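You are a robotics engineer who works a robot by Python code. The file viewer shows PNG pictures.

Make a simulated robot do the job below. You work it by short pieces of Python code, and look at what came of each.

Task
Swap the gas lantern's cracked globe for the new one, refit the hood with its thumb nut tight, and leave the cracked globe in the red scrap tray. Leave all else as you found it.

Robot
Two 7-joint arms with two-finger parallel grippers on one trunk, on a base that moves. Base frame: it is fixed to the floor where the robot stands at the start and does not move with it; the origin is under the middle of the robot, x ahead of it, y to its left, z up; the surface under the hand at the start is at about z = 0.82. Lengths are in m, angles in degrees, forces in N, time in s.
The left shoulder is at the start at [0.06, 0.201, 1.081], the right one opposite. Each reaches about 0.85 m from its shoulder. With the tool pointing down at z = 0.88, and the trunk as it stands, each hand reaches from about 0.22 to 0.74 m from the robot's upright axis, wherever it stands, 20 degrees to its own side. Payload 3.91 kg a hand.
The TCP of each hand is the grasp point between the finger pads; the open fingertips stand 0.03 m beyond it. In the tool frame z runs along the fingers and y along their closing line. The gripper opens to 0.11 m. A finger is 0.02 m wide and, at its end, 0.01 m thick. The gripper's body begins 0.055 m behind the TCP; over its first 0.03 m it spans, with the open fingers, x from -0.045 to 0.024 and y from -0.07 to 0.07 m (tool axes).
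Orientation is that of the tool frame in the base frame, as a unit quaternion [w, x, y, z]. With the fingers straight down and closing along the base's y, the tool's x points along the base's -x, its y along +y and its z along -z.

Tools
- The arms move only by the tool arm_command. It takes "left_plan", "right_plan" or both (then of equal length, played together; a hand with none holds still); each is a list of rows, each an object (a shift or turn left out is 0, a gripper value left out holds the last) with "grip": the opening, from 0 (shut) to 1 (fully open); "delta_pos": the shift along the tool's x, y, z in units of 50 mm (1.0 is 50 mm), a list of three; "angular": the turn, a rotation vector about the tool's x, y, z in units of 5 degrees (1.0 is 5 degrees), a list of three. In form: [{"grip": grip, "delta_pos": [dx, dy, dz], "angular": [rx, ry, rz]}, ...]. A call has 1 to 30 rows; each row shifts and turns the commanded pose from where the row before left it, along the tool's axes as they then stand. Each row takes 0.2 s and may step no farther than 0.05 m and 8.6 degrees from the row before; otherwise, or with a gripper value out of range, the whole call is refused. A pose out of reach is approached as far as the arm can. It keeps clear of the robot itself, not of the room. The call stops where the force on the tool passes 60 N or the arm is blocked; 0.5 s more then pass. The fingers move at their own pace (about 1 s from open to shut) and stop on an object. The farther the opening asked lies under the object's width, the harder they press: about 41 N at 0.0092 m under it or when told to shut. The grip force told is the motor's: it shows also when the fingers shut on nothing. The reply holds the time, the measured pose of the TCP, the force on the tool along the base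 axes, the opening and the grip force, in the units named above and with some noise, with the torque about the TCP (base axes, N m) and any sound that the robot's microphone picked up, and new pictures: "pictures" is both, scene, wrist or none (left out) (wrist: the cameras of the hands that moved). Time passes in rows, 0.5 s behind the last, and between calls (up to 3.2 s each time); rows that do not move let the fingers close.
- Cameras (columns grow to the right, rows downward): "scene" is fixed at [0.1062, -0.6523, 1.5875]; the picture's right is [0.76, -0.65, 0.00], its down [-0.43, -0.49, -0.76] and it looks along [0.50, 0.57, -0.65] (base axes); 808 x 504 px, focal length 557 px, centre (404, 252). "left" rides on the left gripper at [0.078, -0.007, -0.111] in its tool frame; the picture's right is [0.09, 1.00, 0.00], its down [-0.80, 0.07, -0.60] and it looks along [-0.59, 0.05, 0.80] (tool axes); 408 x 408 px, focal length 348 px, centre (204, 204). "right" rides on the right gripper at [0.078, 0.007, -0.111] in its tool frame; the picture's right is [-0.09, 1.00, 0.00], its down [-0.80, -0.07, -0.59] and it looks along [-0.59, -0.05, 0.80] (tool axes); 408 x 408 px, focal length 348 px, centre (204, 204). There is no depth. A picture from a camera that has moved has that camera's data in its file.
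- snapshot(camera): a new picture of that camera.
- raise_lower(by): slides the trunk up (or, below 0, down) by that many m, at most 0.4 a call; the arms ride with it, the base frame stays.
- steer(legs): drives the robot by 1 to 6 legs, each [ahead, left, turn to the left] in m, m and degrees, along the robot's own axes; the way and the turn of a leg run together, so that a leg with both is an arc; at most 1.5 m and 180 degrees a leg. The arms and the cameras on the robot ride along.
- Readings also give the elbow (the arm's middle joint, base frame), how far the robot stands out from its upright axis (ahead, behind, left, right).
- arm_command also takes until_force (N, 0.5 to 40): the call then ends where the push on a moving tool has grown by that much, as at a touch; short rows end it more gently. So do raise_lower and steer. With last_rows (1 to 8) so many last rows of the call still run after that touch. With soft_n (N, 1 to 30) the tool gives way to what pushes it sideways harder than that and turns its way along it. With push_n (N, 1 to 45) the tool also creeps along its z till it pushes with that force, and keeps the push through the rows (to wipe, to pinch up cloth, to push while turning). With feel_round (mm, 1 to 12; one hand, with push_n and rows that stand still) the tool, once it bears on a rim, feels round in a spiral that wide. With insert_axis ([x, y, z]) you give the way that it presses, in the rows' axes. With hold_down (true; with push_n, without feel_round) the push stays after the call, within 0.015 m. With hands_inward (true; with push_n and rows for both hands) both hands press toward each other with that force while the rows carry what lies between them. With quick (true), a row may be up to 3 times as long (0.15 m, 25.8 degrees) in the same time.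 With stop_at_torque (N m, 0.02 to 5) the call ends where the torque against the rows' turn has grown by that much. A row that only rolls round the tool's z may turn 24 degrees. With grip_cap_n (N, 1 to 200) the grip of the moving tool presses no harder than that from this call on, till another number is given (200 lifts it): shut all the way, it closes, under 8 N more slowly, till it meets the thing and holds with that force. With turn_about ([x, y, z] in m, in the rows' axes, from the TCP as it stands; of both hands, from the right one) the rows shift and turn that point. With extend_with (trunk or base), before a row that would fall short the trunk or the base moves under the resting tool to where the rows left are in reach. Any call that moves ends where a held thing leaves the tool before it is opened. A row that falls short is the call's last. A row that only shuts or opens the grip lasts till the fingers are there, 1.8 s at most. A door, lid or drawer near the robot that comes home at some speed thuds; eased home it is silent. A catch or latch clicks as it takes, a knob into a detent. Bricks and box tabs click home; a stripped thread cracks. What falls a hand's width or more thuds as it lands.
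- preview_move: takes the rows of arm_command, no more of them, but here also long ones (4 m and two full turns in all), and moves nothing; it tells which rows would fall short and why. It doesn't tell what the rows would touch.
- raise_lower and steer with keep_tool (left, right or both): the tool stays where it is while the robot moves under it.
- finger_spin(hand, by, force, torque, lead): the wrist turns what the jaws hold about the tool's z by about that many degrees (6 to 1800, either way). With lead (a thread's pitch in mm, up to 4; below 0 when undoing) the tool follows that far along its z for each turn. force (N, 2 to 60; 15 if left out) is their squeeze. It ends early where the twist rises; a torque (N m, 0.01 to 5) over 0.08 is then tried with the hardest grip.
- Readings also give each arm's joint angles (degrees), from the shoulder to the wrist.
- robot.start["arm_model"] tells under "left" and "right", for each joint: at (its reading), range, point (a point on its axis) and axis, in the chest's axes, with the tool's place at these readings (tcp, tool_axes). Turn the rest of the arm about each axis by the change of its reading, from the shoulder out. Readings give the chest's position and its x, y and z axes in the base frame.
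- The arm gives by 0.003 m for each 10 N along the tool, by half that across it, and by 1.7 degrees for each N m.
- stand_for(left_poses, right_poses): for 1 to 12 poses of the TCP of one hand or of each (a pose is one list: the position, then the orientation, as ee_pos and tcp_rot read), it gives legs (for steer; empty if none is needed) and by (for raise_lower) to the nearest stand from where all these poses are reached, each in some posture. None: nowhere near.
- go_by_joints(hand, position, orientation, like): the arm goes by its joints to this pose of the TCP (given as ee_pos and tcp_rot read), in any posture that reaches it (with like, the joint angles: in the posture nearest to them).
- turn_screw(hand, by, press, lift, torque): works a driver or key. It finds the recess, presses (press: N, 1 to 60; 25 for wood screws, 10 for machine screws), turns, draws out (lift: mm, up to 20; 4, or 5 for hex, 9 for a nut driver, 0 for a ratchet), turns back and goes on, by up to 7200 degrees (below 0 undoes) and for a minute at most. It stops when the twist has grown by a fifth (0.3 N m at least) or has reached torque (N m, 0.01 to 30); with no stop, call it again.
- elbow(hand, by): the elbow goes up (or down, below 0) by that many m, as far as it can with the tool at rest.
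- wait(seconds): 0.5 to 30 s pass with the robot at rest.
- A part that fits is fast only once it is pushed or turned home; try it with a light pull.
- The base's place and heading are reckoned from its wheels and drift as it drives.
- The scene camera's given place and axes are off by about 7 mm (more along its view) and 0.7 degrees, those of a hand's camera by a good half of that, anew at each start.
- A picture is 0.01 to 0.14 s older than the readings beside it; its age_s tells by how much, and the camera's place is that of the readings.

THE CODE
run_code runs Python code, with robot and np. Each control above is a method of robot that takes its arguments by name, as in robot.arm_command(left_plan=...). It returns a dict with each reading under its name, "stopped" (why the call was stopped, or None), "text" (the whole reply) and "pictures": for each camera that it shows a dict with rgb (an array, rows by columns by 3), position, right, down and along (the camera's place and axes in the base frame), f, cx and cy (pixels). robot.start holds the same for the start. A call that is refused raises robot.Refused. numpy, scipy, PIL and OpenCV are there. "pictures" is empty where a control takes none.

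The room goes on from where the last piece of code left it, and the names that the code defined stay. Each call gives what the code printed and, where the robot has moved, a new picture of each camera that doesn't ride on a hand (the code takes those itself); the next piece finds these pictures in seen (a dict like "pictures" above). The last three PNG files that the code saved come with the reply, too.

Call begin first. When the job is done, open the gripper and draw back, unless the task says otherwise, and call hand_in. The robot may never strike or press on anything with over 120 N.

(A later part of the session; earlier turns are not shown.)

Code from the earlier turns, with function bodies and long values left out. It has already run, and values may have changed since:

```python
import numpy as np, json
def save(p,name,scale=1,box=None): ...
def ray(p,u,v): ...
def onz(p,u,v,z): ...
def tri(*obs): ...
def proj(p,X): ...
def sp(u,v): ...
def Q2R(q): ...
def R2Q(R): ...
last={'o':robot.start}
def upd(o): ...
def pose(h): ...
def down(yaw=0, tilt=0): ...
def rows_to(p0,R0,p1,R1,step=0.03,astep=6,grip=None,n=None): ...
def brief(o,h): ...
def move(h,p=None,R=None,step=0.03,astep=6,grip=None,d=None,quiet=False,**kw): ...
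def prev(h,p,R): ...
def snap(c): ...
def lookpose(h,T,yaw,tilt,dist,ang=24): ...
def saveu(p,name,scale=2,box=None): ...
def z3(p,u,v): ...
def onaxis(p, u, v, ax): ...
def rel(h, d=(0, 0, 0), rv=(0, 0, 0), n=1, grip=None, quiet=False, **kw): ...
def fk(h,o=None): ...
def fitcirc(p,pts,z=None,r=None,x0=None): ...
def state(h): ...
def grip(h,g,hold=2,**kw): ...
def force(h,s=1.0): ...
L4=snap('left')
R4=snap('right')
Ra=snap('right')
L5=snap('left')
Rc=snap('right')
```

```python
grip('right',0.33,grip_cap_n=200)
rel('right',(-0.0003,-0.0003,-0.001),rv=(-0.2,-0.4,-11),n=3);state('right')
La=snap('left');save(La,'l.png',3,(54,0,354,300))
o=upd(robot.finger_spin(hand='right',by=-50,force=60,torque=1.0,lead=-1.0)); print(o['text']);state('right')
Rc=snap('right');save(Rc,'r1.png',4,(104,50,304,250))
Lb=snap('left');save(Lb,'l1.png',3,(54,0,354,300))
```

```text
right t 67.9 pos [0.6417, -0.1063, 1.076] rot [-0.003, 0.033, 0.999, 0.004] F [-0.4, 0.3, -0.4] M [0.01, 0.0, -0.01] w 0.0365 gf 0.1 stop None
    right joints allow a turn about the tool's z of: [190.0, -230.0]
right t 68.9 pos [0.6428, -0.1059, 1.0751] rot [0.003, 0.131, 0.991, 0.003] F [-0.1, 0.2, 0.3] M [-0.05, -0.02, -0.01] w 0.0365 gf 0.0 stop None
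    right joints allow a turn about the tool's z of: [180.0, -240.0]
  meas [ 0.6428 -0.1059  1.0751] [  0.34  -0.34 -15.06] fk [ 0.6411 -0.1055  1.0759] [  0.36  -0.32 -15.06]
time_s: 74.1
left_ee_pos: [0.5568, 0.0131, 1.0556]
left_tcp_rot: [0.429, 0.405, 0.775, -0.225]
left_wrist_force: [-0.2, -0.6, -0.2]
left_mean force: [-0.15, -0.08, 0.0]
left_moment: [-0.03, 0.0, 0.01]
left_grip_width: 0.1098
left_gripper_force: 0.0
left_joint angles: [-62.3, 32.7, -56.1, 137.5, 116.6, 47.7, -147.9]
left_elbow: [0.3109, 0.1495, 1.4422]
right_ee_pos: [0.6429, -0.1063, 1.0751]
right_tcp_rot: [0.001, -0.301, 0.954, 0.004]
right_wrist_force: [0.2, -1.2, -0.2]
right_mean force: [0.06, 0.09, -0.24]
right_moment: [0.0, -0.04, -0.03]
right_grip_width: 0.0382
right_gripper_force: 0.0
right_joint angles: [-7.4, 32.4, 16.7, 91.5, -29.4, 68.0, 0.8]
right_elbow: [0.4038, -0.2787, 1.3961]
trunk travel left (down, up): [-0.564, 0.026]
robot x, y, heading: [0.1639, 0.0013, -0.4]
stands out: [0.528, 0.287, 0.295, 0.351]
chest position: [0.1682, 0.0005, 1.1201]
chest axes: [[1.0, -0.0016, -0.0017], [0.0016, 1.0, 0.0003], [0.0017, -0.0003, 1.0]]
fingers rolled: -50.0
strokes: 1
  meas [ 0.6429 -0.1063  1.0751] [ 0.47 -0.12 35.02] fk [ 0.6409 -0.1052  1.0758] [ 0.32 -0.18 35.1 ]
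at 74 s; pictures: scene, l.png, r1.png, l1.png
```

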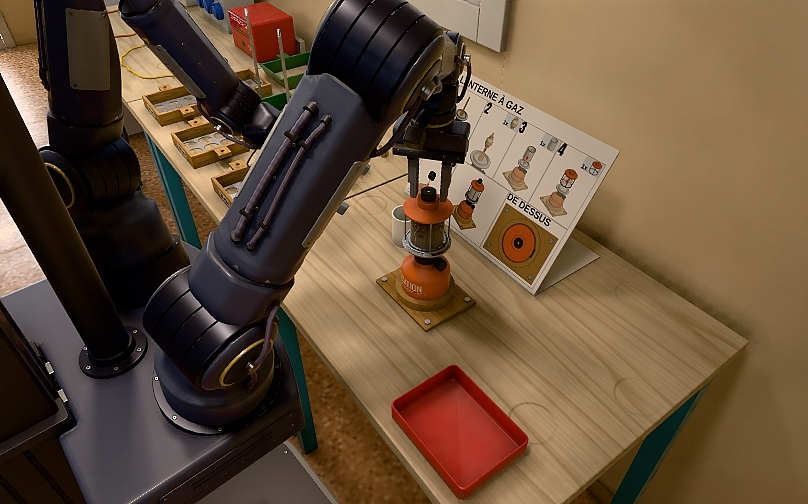

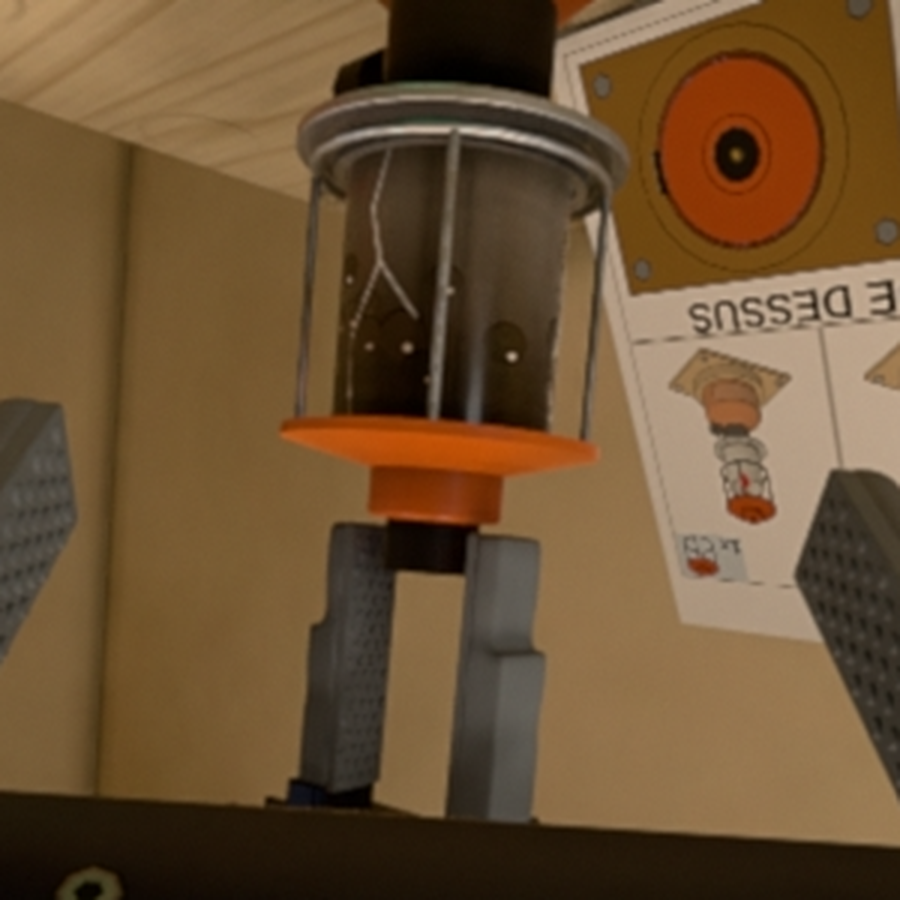

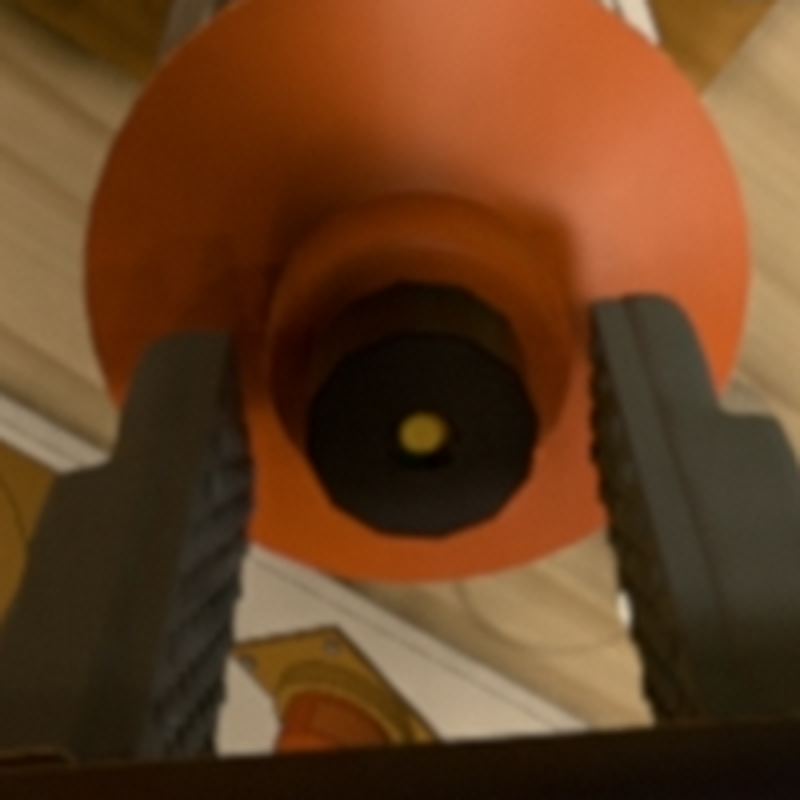

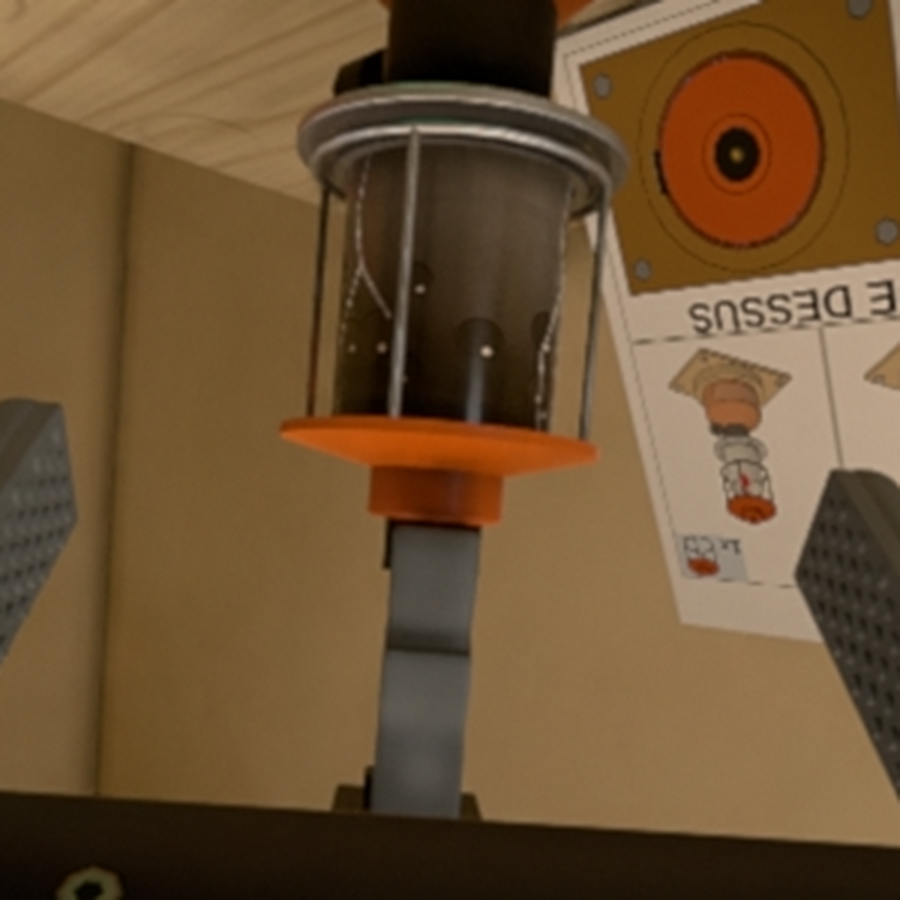

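```python
rel('right',(-0.0005,-0.0003,0.0005),n=1)
o=upd(robot.finger_spin(hand='right',by=-360,force=20,lead=-1.0)); brief(o,'right');state('right')
Rc=snap('right');save(Rc,'r1.png',4,(104,50,304,250))
Lb=snap('left');save(Lb,'l1.png',6,(130,110,270,250))
```

```text
right t 74.4 pos [0.6416, -0.1065, 1.075] rot [0.001, -0.301, 0.954, 0.004] F [0.4, 0.6, 0.2] M [0.0, -0.01, 0.02] w 0.0382 gf 0.1 stop None
    right joints allow a turn about the tool's z of: [230.0, -190.0]
right t 115.0 pos [0.6409, -0.1046, 1.0766] rot [0.004, -0.29, 0.957, 0.002] F [0.4, -0.8, -0.2] M [0.0, 0.01, 0.0] w 0.0375 gf 0.1 stop None
    fingers rolled: -360.0 | strokes: 5
  meas [ 0.6409 -0.1046  1.0766] [ 0.23 -0.47 33.72] fk [ 0.6412 -0.1052  1.0783] [ 0.12 -0.51 33.68]
at 115 s; pictures: scene, r1.png, l1.png
```

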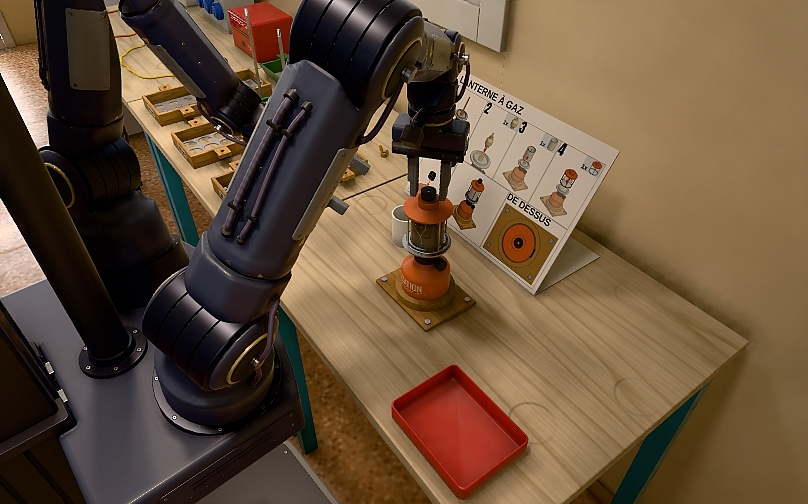

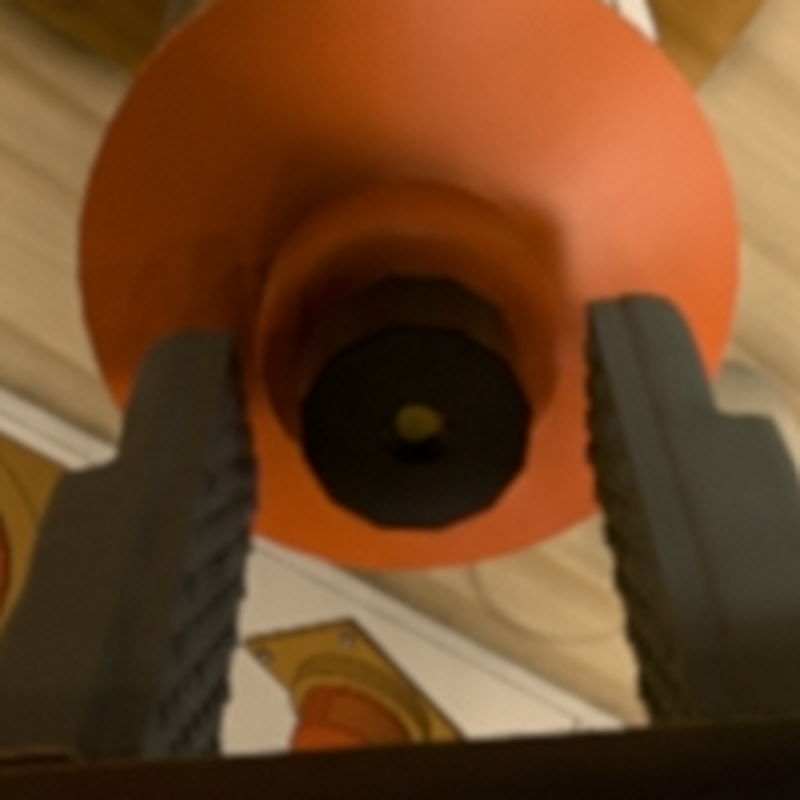

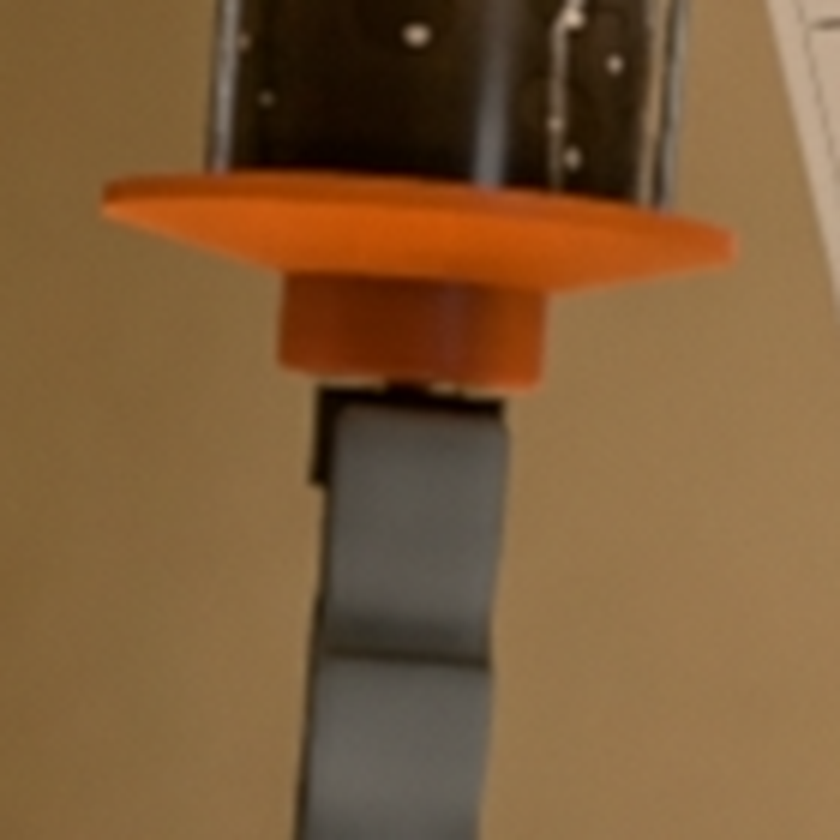

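```python
import time; t0=time.time()
rel('right',(0,-0.0007,0),n=1)
o=upd(robot.finger_spin(hand='right',by=-1080,force=20,lead=-1.0)); brief(o,'right');state('right')
Rc=snap('right');save(Rc,'r1.png',4,(104,50,304,250))
Lb=snap('left');save(Lb,'l1.png',6,(130,110,270,250)); print(time.time()-t0)
```

```text
right t 115.5 pos [0.641, -0.1074, 1.0762] rot [0.004, -0.29, 0.957, 0.002] F [-0.7, 0.5, 0.4] M [0.0, 0.0, 0.03] w 0.0375 gf 0.1 stop None
    right joints allow a turn about the tool's z of: [230.0, -190.0]
right t 186.6 pos [0.6425, -0.1053, 1.0853] rot [-0.001, 0.979, 0.206, -0.007] F [-0.1, -1.0, 0.0] M [0.04, -0.01, -0.01] w 0.0235 gf 18.8 stop it has come off its thread and is still held
    fingers rolled: -1070.0 | strokes: 7 | stopped: it has come off its thread and is still held
  meas [ 0.6425 -0.1053  1.0853] [  -1.12    0.16 -156.23] fk [ 0.6414 -0.1055  1.0857] [  -1.02    0.15 -156.22]
87.00304937362671
at 187 s; pictures: scene, r1.png, l1.png
```

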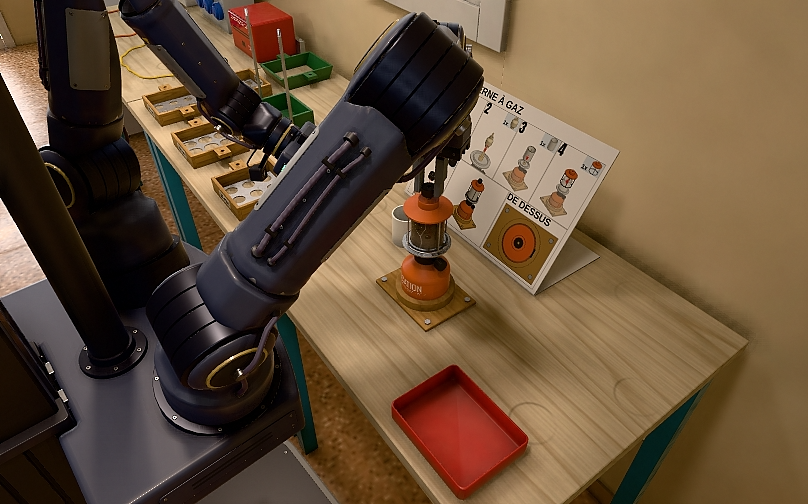

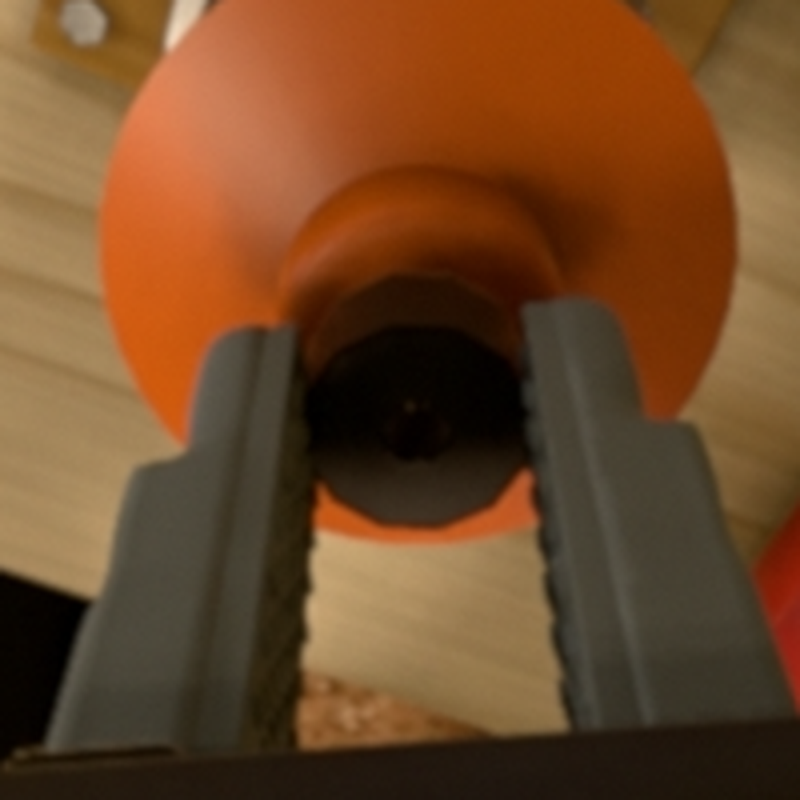

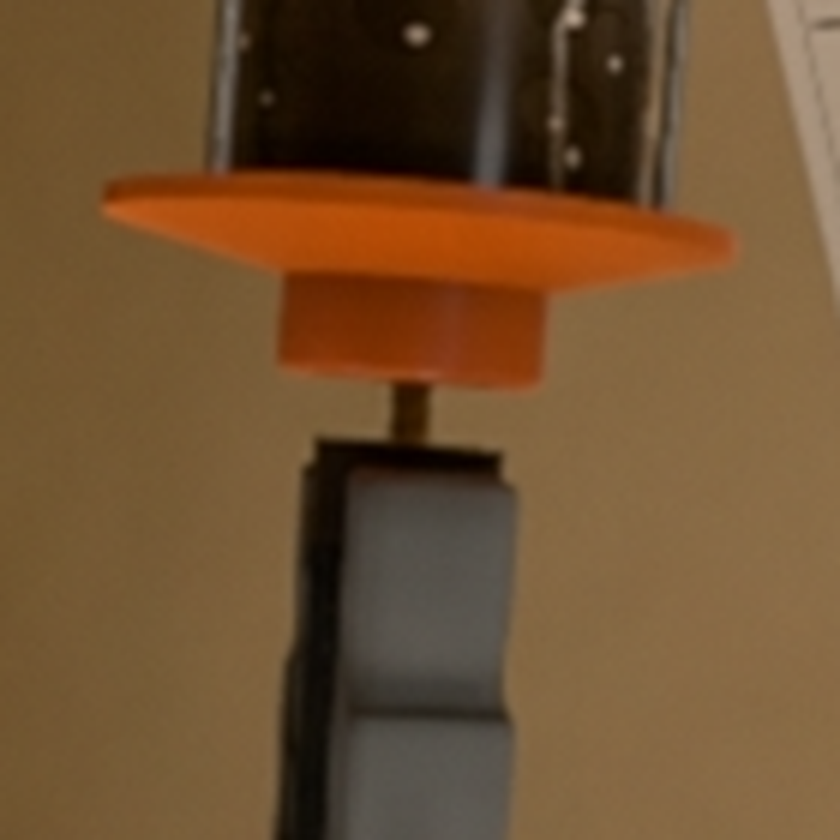

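```python
rel('right',(0,0,0.016),n=8,until_force=5);state('right')
Lb=snap('left');save(Lb,'l1.png',6,(130,110,270,250))
Lnut_off=Lb
```

```text
right t 188.7 pos [0.6404, -0.1051, 1.1001] rot [-0.001, 0.979, 0.206, -0.008] F [-0.3, 0.0, -0.8] M [-0.02, 0.0, 0.01] w 0.0231 gf 39.8 stop None
    right joints allow a turn about the tool's z of: [360.0, -20.0]
  meas [ 0.6404 -0.1051  1.1001] [  -1.28    0.16 -156.23] fk [ 0.64   -0.1053  1.1012] [  -1.19    0.17 -156.28]
at 189 s; pictures: scene, l1.png
```

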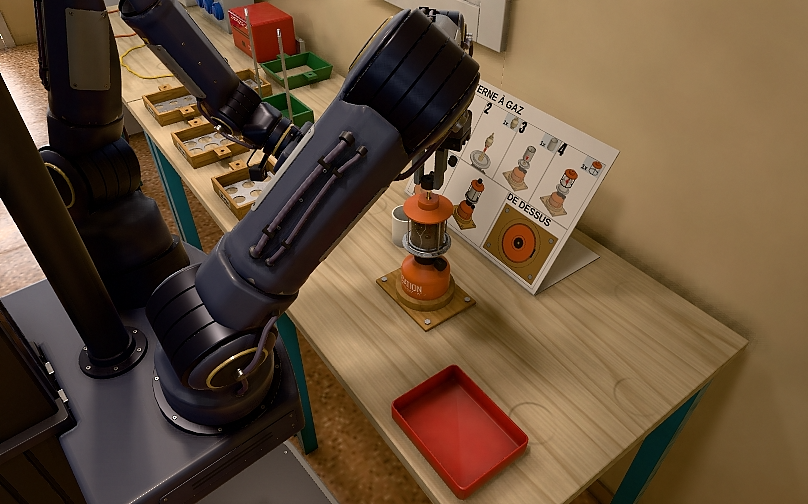

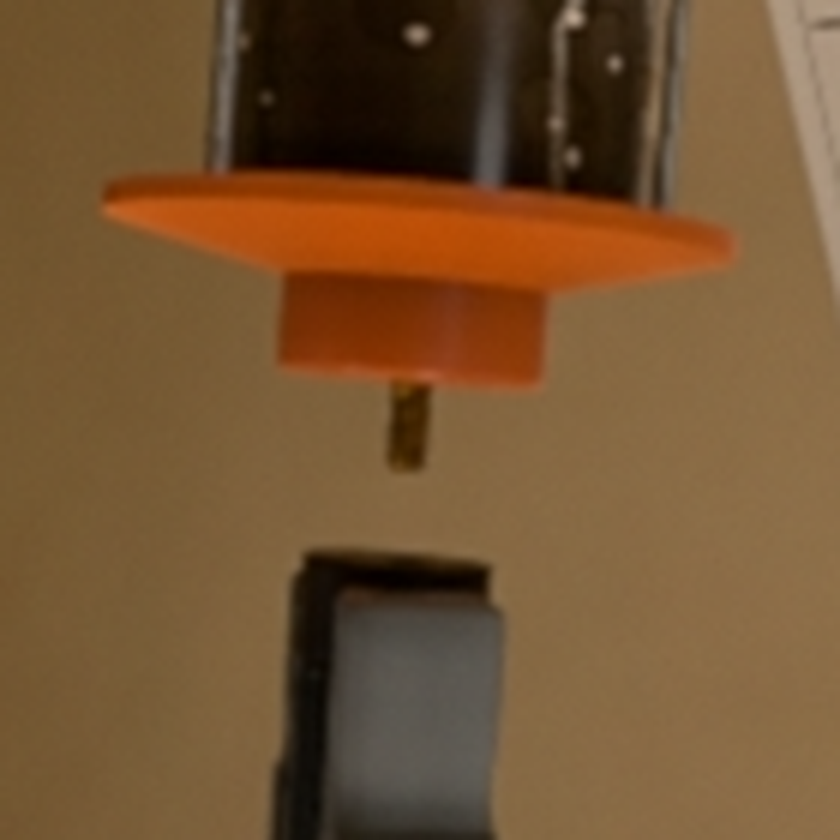

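```python
rel('right',(0,0,0.04),n=3)
o=upd(robot.arm_command(right_plan=[{'angular':[0,0,203.8/5/14]}]*14));brief(o,'right')
move('right',[0.62,-0.29,1.14],down(0,0))
move('right',[0.62,-0.29,0.90],down(0,0),step=0.02,until_force=5);state('right')
Rc=snap('right');save(Rc,'r1.png',2)
```

```text
right t 189.7 pos [0.642, -0.1069, 1.1416] rot [-0.001, 0.979, 0.206, -0.008] F [0.7, -0.7, -0.6] M [0.02, 0.03, -0.02] w 0.0231 gf 39.8 stop None
    right joints allow a turn about the tool's z of: [360.0, -10.0]
right t 193.0 pos [0.6422, -0.1065, 1.1408] rot [-0.006, 0.001, 1.0, -0.001] F [-0.9, 0.6, -0.3] M [0.01, -0.02, 0.01] w 0.0231 gf 39.4 stop None
    right joints allow a turn about the tool's z of: [200.0, -220.0]
right t 194.9 pos [0.6197, -0.2903, 1.1419] rot [-0.003, 0.0, 1.0, -0.001] F [-0.5, 0.3, -0.6] M [-0.05, 0.01, -0.03] w 0.0231 gf 40.2 stop None
    right joints allow a turn about the tool's z of: [180.0, -180.0]
right t 204.8 pos [0.6205, -0.2887, 0.8969] rot [0.005, -0.001, 1.0, 0.003] F [0.3, 0.0, -0.8] M [0.03, -0.04, 0.02] w 0.0231 gf 39.4 stop None
    right joints allow a turn about the tool's z of: [230.0, -210.0]
  meas [ 0.6205 -0.2887  0.8969] [ 0.34 -0.57  0.11] fk [ 0.6211 -0.2867  0.8985] [ 0.27 -0.59 -0.03]
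at 205 s; pictures: scene, r1.png
```

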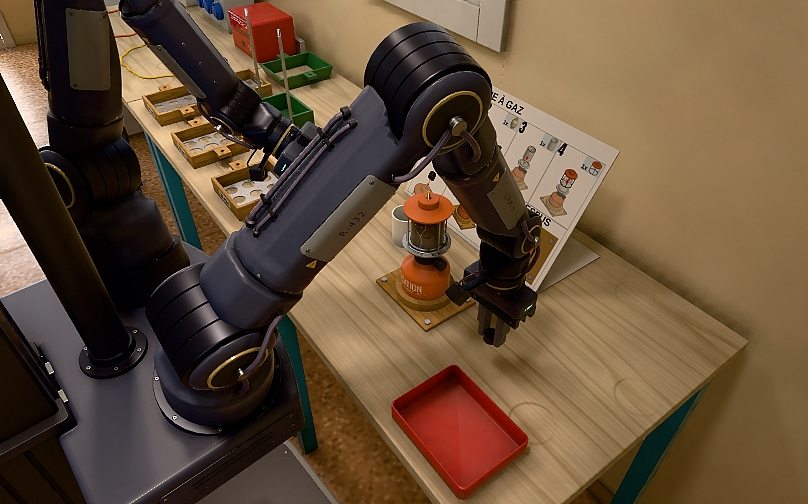

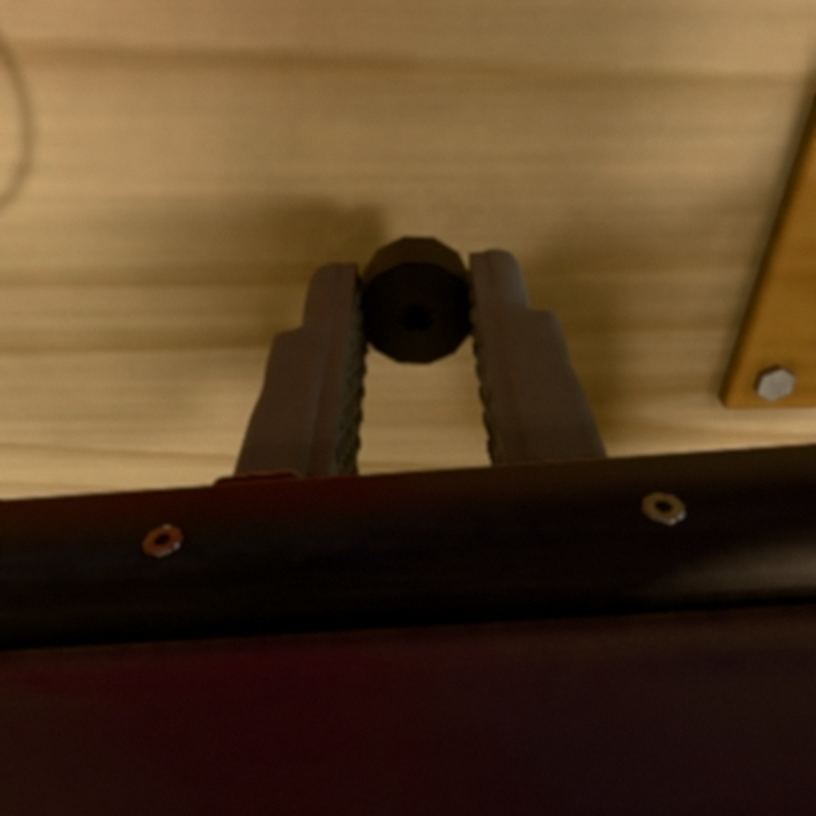

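```python
rel('right',(0,0,-0.018),rv=(-0.2,0.4,0),n=6,until_force=3)
o=rel('right',(0,0,-0.036),n=24,until_force=3);state('right');force('right')
Rn_table=snap('right')
if o['stopped']:
    NUT=pose('right')[0].copy(); NUTfk=fk('right')[0].copy()
    grip('right',0.4); Rn_open=snap('right'); save(Rn_open,'r1.png',4,(104,50,304,250))
    rel('right',(0,0,0.05),n=4)
```

```text
right t 206.5 pos [0.6218, -0.289, 0.8796] rot [0.001, 0.001, 1.0, -0.001] F [1.0, -0.1, 0.1] M [0.0, -0.02, -0.02] w 0.0231 gf 39.8 stop None
    right joints allow a turn about the tool's z of: [230.0, -210.0]
right t 210.9 pos [0.6208, -0.2896, 0.8532] rot [0.001, 0.001, 1.0, -0.001] F [0.3, 0.1, 0.7] M [0.0, -0.01, -0.01] w 0.0231 gf 39.7 stop stopped in row 20 (right hand): the force on the tool changed by as much as was asked; the commanded pose now lies on the row's line, as far along as the tool got
    right joints allow a turn about the tool's z of: [230.0, -210.0] | stopped in row 20 (right hand): the force on the tool changed by as much as was asked; the commanded pose now lies on the row's line, as far along as the tool got
  meas [ 0.6208 -0.2896  0.8532] [-0.11 -0.11 -0.11] fk [ 0.6206 -0.2877  0.8549] [-0.01 -0.11 -0.07]
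  F [-0.5, -0.5, -0.5] M [-0.01, 0.0, -0.01] w 0.0231 gf 39.5
right t 213.2 pos [0.6212, -0.289, 0.8531] rot [0.0, 0.001, 1.0, -0.001] F [-0.1, 0.1, -0.4] M [-0.01, 0.01, 0.03] w 0.0441 gf 0.0 stop None
    right joints allow a turn about the tool's z of: [230.0, -210.0]
right t 214.3 pos [0.6209, -0.2898, 0.9042] rot [0.001, 0.001, 1.0, -0.001] F [0.5, 0.4, 0.1] M [-0.01, -0.01, -0.02] w 0.0441 gf 0.0 stop None
    right joints allow a turn about the tool's z of: [230.0, -210.0]
at 214 s; pictures: scene, r1.png
```

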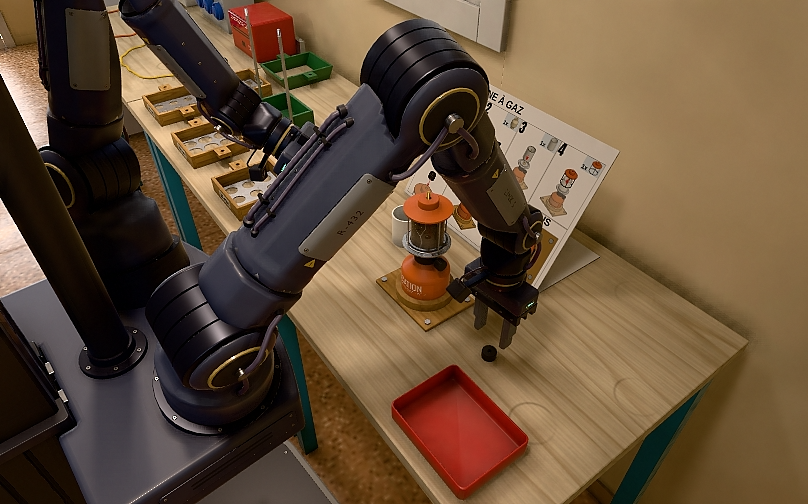

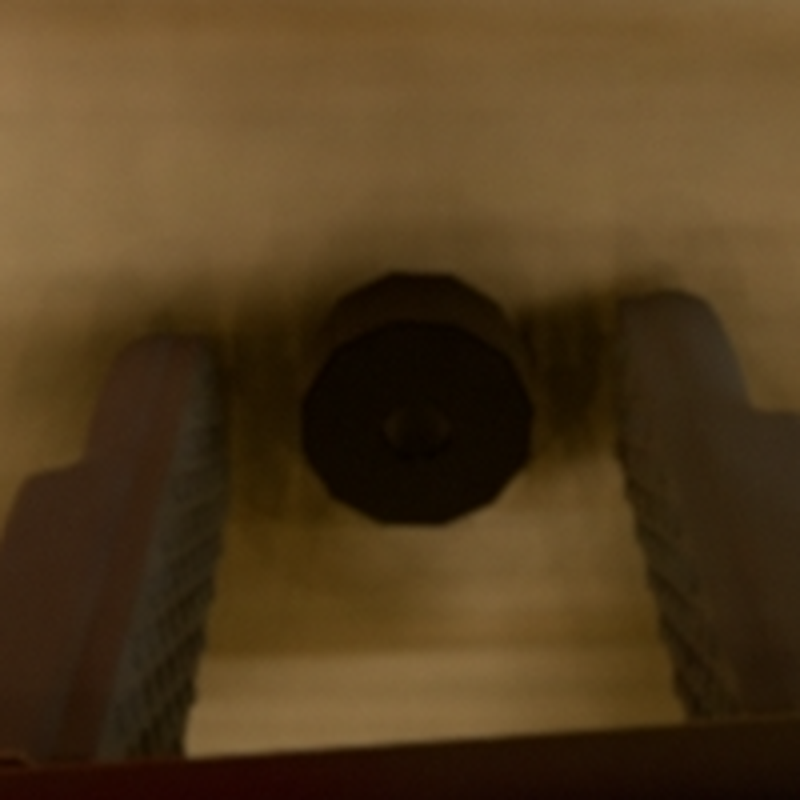

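```python
CH={'chest position':[0.1672,0.0,1.1196],'chest axes':[[1.0,-0.0016,-0.0016],[0.0016,1.0,0.0002],[0.0016,-0.0002,1.0]]}
def fkf(h):
    o=dict(last['o']); assert abs(o['trunk travel left (down, up)'][1]-0.026)<0.0015,o['trunk travel left (down, up)']
    o.update(CH); return fk(h,o)
def tilt(R,yaw=0):
    return np.degrees((R*down(yaw).inv()).as_rotvec())
def state(h,yaw=0):
    p,R=pose(h);p2,R2=fkf(h)
    print('  meas',p,tilt(R,yaw).round(2),'fkf',p2,tilt(R2,yaw).round(2),'q',last['o'][h+'_joint angles'])
def goto(h,p,R,step=0.03,astep=6,it=2,tol=0.0006,**kw):
    for k in range(it):
        p0,R0=fkf(h)
        if k>0 and np.linalg.norm(np.array(p)-p0)<tol and np.degrees((R*R0.inv()).magnitude())<0.3: break
        rows=rows_to(p0,R0,np.array(p,float),R,step,astep)
        for i in range(0,len(rows),30):
            o=upd(robot.arm_command(**{h+'_plan':rows[i:i+30]},**kw))
            if o['stopped']: brief(o,h); return o
    return last['o']
print('nut fkf at +0.05',fkf('right')[0]); NUTup=fkf('right')[0].copy()
rel('right',(0,0,0.22),n=8,grip=0.48)
AXf=np.array([0.6405,-0.1063])
goto('right',[*AXf,1.12],down(0));state('right')
goto('right',[*AXf,1.085],down(0),step=0.01);state('right')
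goto('right',[*AXf,1.0638],down(0),step=0.004,until_force=4);state('right');force('right')
Rc=snap('right');save(Rc,'r1.png',4,(104,50,304,250))
Lb=snap('left');save(Lb,'l1.png',6,(130,110,270,250))
```

```text
nut fkf at +0.05 [ 0.62   -0.2878  0.9047]
right t 216.4 pos [0.6227, -0.2893, 1.1236] rot [0.001, 0.0, 1.0, -0.001] F [-0.3, 0.1, 0.2] M [-0.01, -0.01, 0.03] w 0.0534 gf 0.0 stop None
    right joints allow a turn about the tool's z of: [180.0, -180.0]
  meas [ 0.6424 -0.1068  1.1194] [0.   0.11 0.34] fkf [ 0.6402 -0.1062  1.1197] [ 0.03 -0.09  0.39] q [-23.5, 28.9, -3.4, 87.0, -18.0, 72.1, 26.7]
  meas [ 0.6422 -0.1068  1.0846] [ 0.    0.11 -0.11] fkf [ 0.6409 -0.1063  1.0861] [-0.05  0.11 -0.14] q [-22.5, 31.1, -4.0, 90.1, -18.4, 66.8, 27.5]
  meas [ 0.6433 -0.1062  1.0639] [-0.11  0.23  0.  ] fkf [ 0.6408 -0.1049  1.0653] [-0.06  0.19 -0.05] q [-22.0, 32.7, -4.3, 91.8, -18.7, 63.5, 27.8]
  F [-1.0, -0.2, 0.0] M [-0.01, 0.01, 0.02] w 0.0534 gf 0.0
at 224 s; pictures: scene, r1.png, l1.png
```

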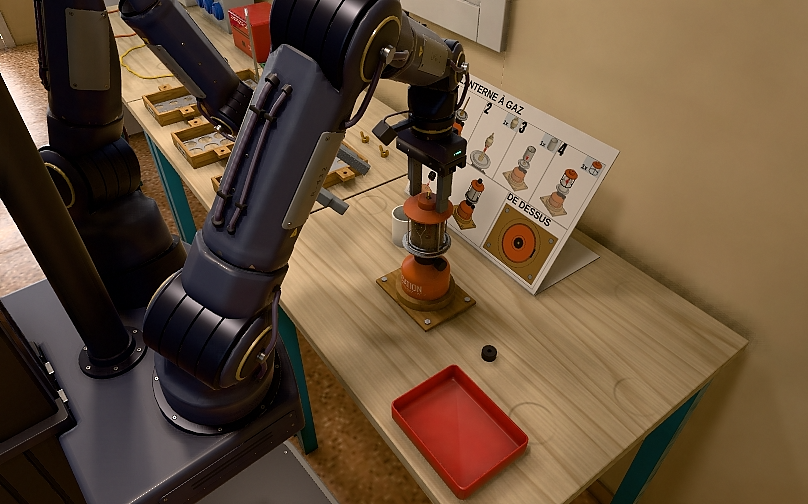

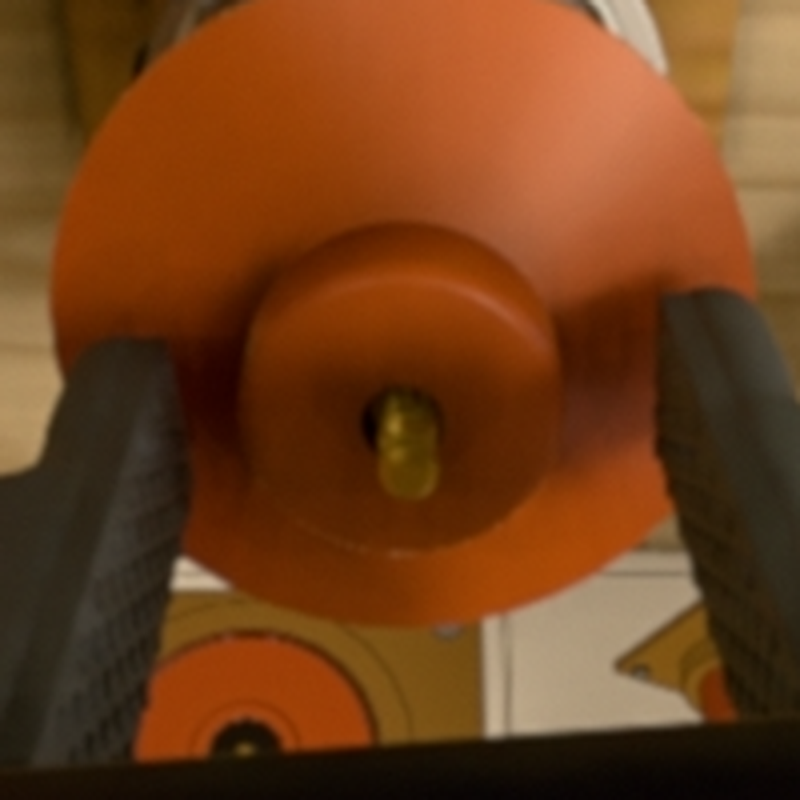

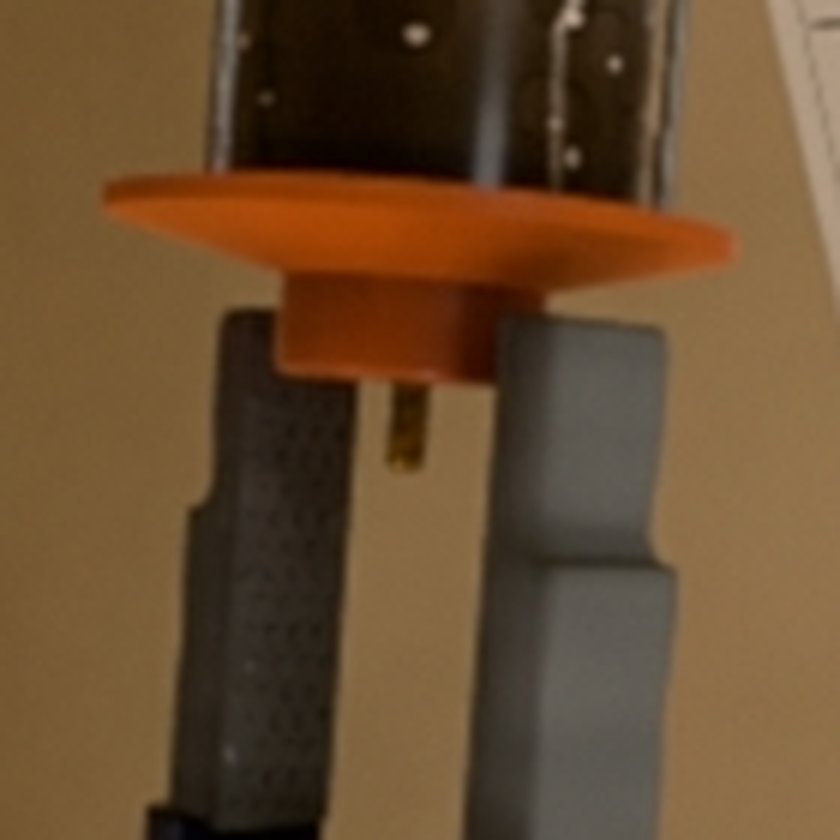

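```python
rel('right',(-0.0004,-0.0014,-0.002),n=2,until_force=4);state('right')
grip('right',0.0,hold=4,grip_cap_n=30);force('right',1.5);state('right')
Rh0=snap('right');save(Rh0,'r1.png',4,(104,50,304,250))
Lh0=snap('left');save(Lh0,'l1.png',3,(54,0,354,300))
HOODf=fkf('right'); HOODm=pose('right')
```

```text
right t 224.4 pos [0.6409, -0.1092, 1.062] rot [-0.002, 0.001, 1.0, -0.001] F [0.4, 0.5, 0.3] M [0.01, 0.0, 0.02] w 0.0534 gf 0.1 stop None
    right joints allow a turn about the tool's z of: [200.0, -220.0]
  meas [ 0.6409 -0.1092  1.062 ] [-0.11  0.23 -0.11] fkf [ 0.64   -0.108   1.0635] [-0.08  0.19 -0.09] q [-21.7, 32.5, -4.4, 92.3, -18.8, 63.1, 27.6]
right t 226.4 pos [0.6412, -0.1056, 1.0616] rot [-0.001, 0.0, 1.0, -0.001] F [0.9, 0.7, 1.8] M [0.05, -0.05, 0.03] w 0.0341 gf 27.0 stop None
    right joints allow a turn about the tool's z of: [200.0, -220.0]
  F [1.2, 0.9, 3.2] M [0.08, -0.04, 0.02] w 0.0341 gf 26.9
  meas [ 0.6412 -0.1056  1.0616] [-0.11  0.11  0.  ] fkf [ 0.6393 -0.1063  1.0633] [-0.21  0.    0.04] q [-22.0, 32.5, -4.4, 92.5, -19.0, 62.9, 27.9]
at 228 s; pictures: scene, r1.png, l1.png
```

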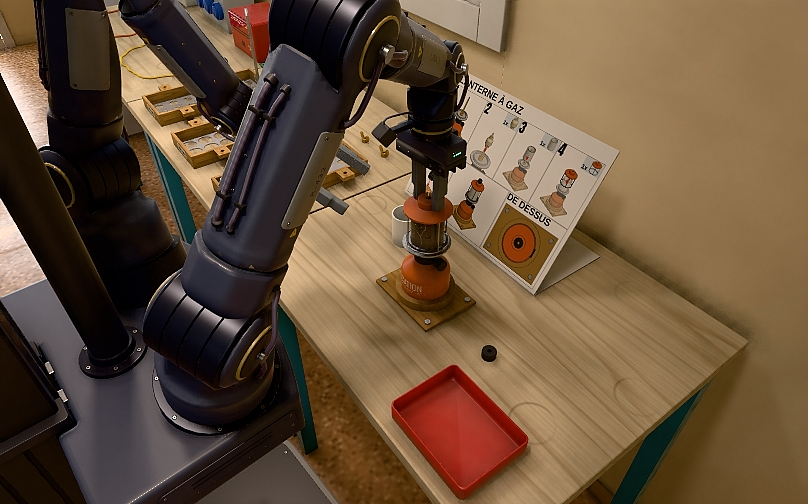

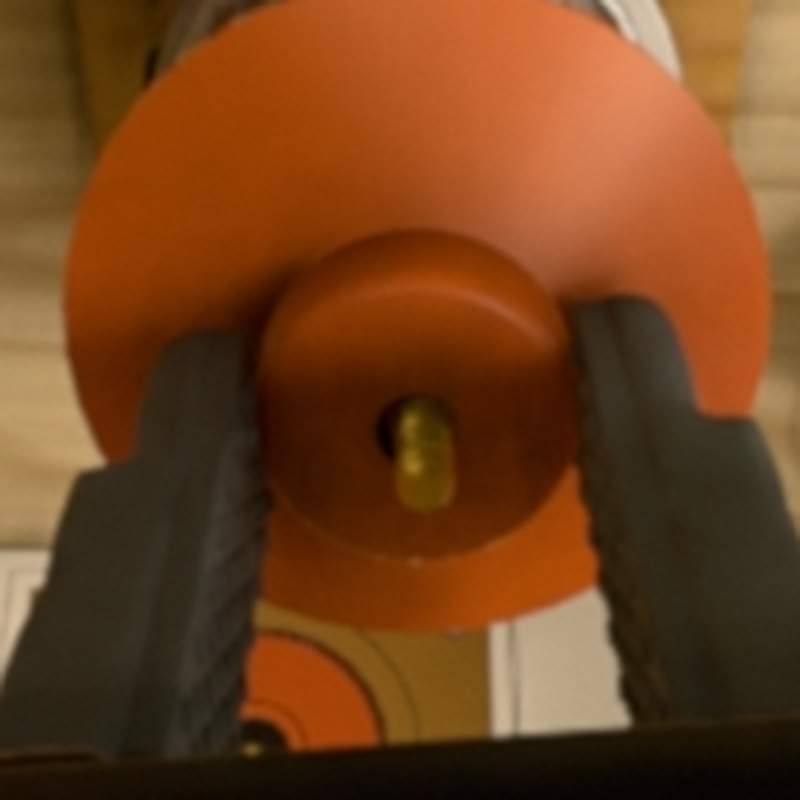

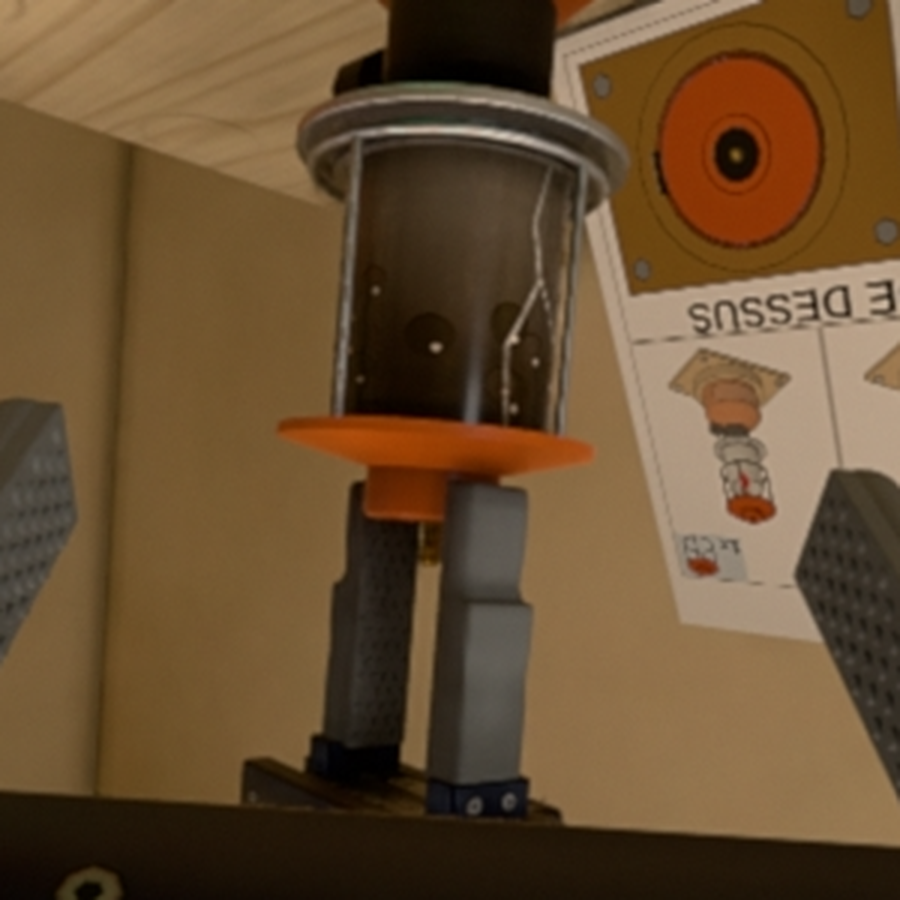

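```python
rel('right',(0.0004,0.0007,0.003),n=2,until_force=6);state('right')
rel('right',(0,0,0.03),n=12,until_force=5);state('right');force('right')
Rh1=snap('right');save(Rh1,'r1.png',4,(104,50,304,250))
Lh1=snap('left');save(Lh1,'l1.png',3,(54,0,354,300))
```

```text
right t 228.7 pos [0.6424, -0.1069, 1.0662] rot [-0.002, 0.0, 1.0, -0.001] F [0.4, 0.8, -0.4] M [0.07, 0.0, 0.0] w 0.033 gf 22.2 stop None
    right joints allow a turn about the tool's z of: [200.0, -220.0]
  meas [ 0.6424 -0.1069  1.0662] [-0.11  0.23  0.  ] fkf [ 0.6407 -0.1066  1.0664] [-0.16  0.19 -0.06] q [-21.9, 32.5, -4.3, 91.8, -18.8, 63.7, 27.7]
right t 231.5 pos [0.6418, -0.107, 1.0966] rot [-0.002, 0.0, 1.0, -0.001] F [0.2, -0.9, -0.9] M [0.03, 0.02, 0.02] w 0.0332 gf 21.4 stop None
    right joints allow a turn about the tool's z of: [200.0, -220.0]
  meas [ 0.6418 -0.107   1.0966] [-0.11  0.23  0.  ] fkf [ 0.6406 -0.1066  1.0971] [-0.1   0.02  0.07] q [-22.9, 30.3, -3.9, 89.2, -18.3, 68.5, 27.2]
  F [0.0, 0.1, -1.0] M [0.01, -0.04, 0.02] w 0.0332 gf 22.0
at 233 s; pictures: scene, r1.png, l1.png
```

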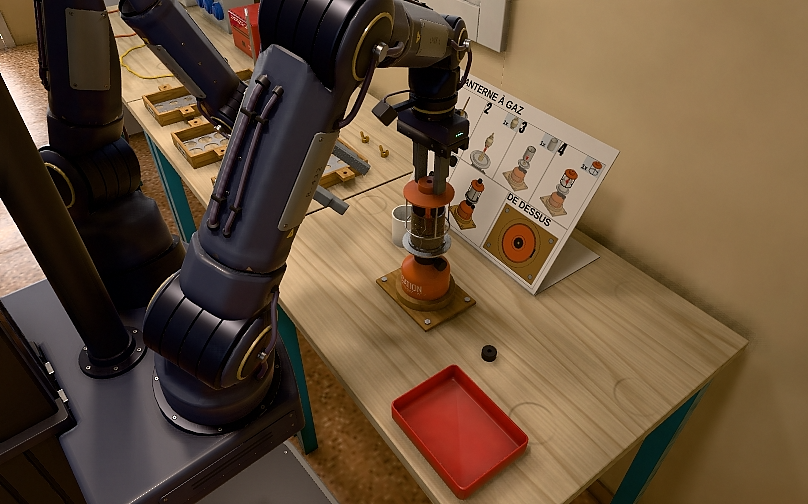

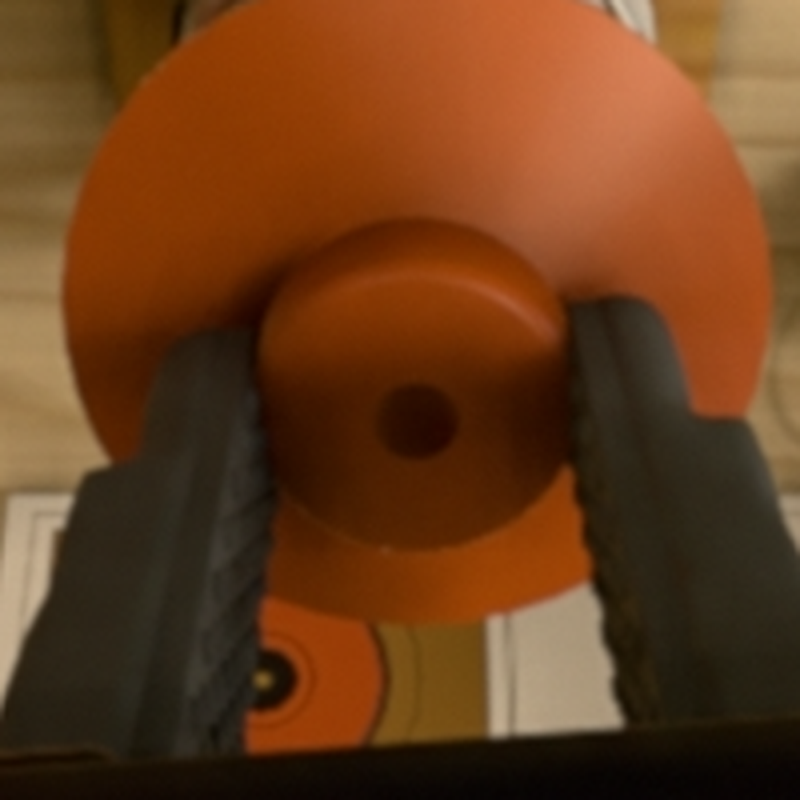

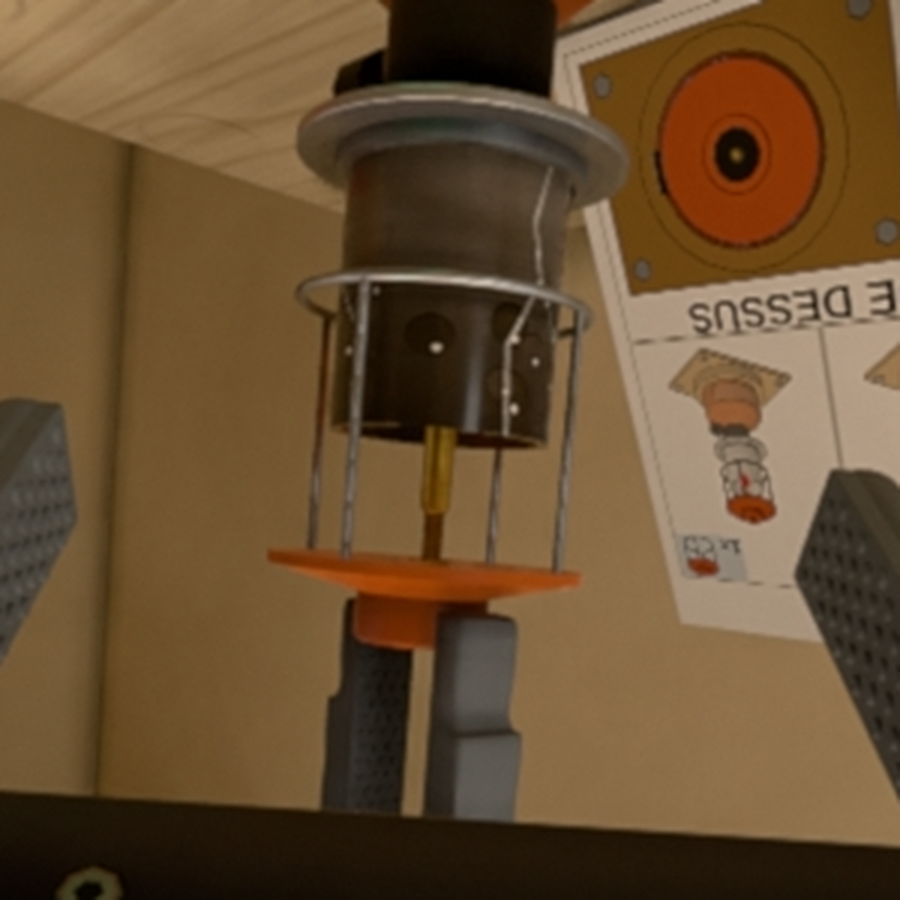

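```python
rel('right',(0.0005,0,0.045),n=15,until_force=4);state('right')
Lh2=snap('left');save(Lh2,'l0.png',3,(54,0,354,300))
rel('right',(0,0,0.05),n=12,until_force=4);state('right')
Lh3=snap('left');save(Lh3,'l1.png',3,(54,0,354,300))
Rh2=snap('right');save(Rh2,'r1.png',2)
```

```text
right t 235.9 pos [0.6409, -0.1078, 1.1399] rot [-0.001, 0.0, 1.0, -0.001] F [0.7, -0.2, -0.8] M [-0.02, 0.02, 0.03] w 0.0332 gf 21.6 stop None
    right joints allow a turn about the tool's z of: [200.0, -220.0]
  meas [ 0.6409 -0.1078  1.1399] [-0.11  0.11  0.  ] fkf [ 0.6392 -0.1076  1.1412] [-0.13  0.08 -0.1 ] q [-24.3, 27.8, -3.4, 84.6, -17.7, 75.9, 26.8]
right t 238.7 pos [0.6416, -0.1065, 1.1911] rot [-0.001, 0.0, 1.0, -0.001] F [-0.1, 0.4, 0.7] M [0.0, 0.0, 0.01] w 0.0332 gf 21.4 stop None
    right joints allow a turn about the tool's z of: [200.0, -210.0]
  meas [ 0.6416 -0.1065  1.1911] [-0.11  0.11  0.  ] fkf [ 0.6401 -0.1064  1.1917] [-0.08  0.13 -0.07] q [-25.9, 26.6, -2.8, 77.3, -17.2, 84.7, 26.2]
at 239 s; pictures: scene, l0.png, l1.png, r1.png
```

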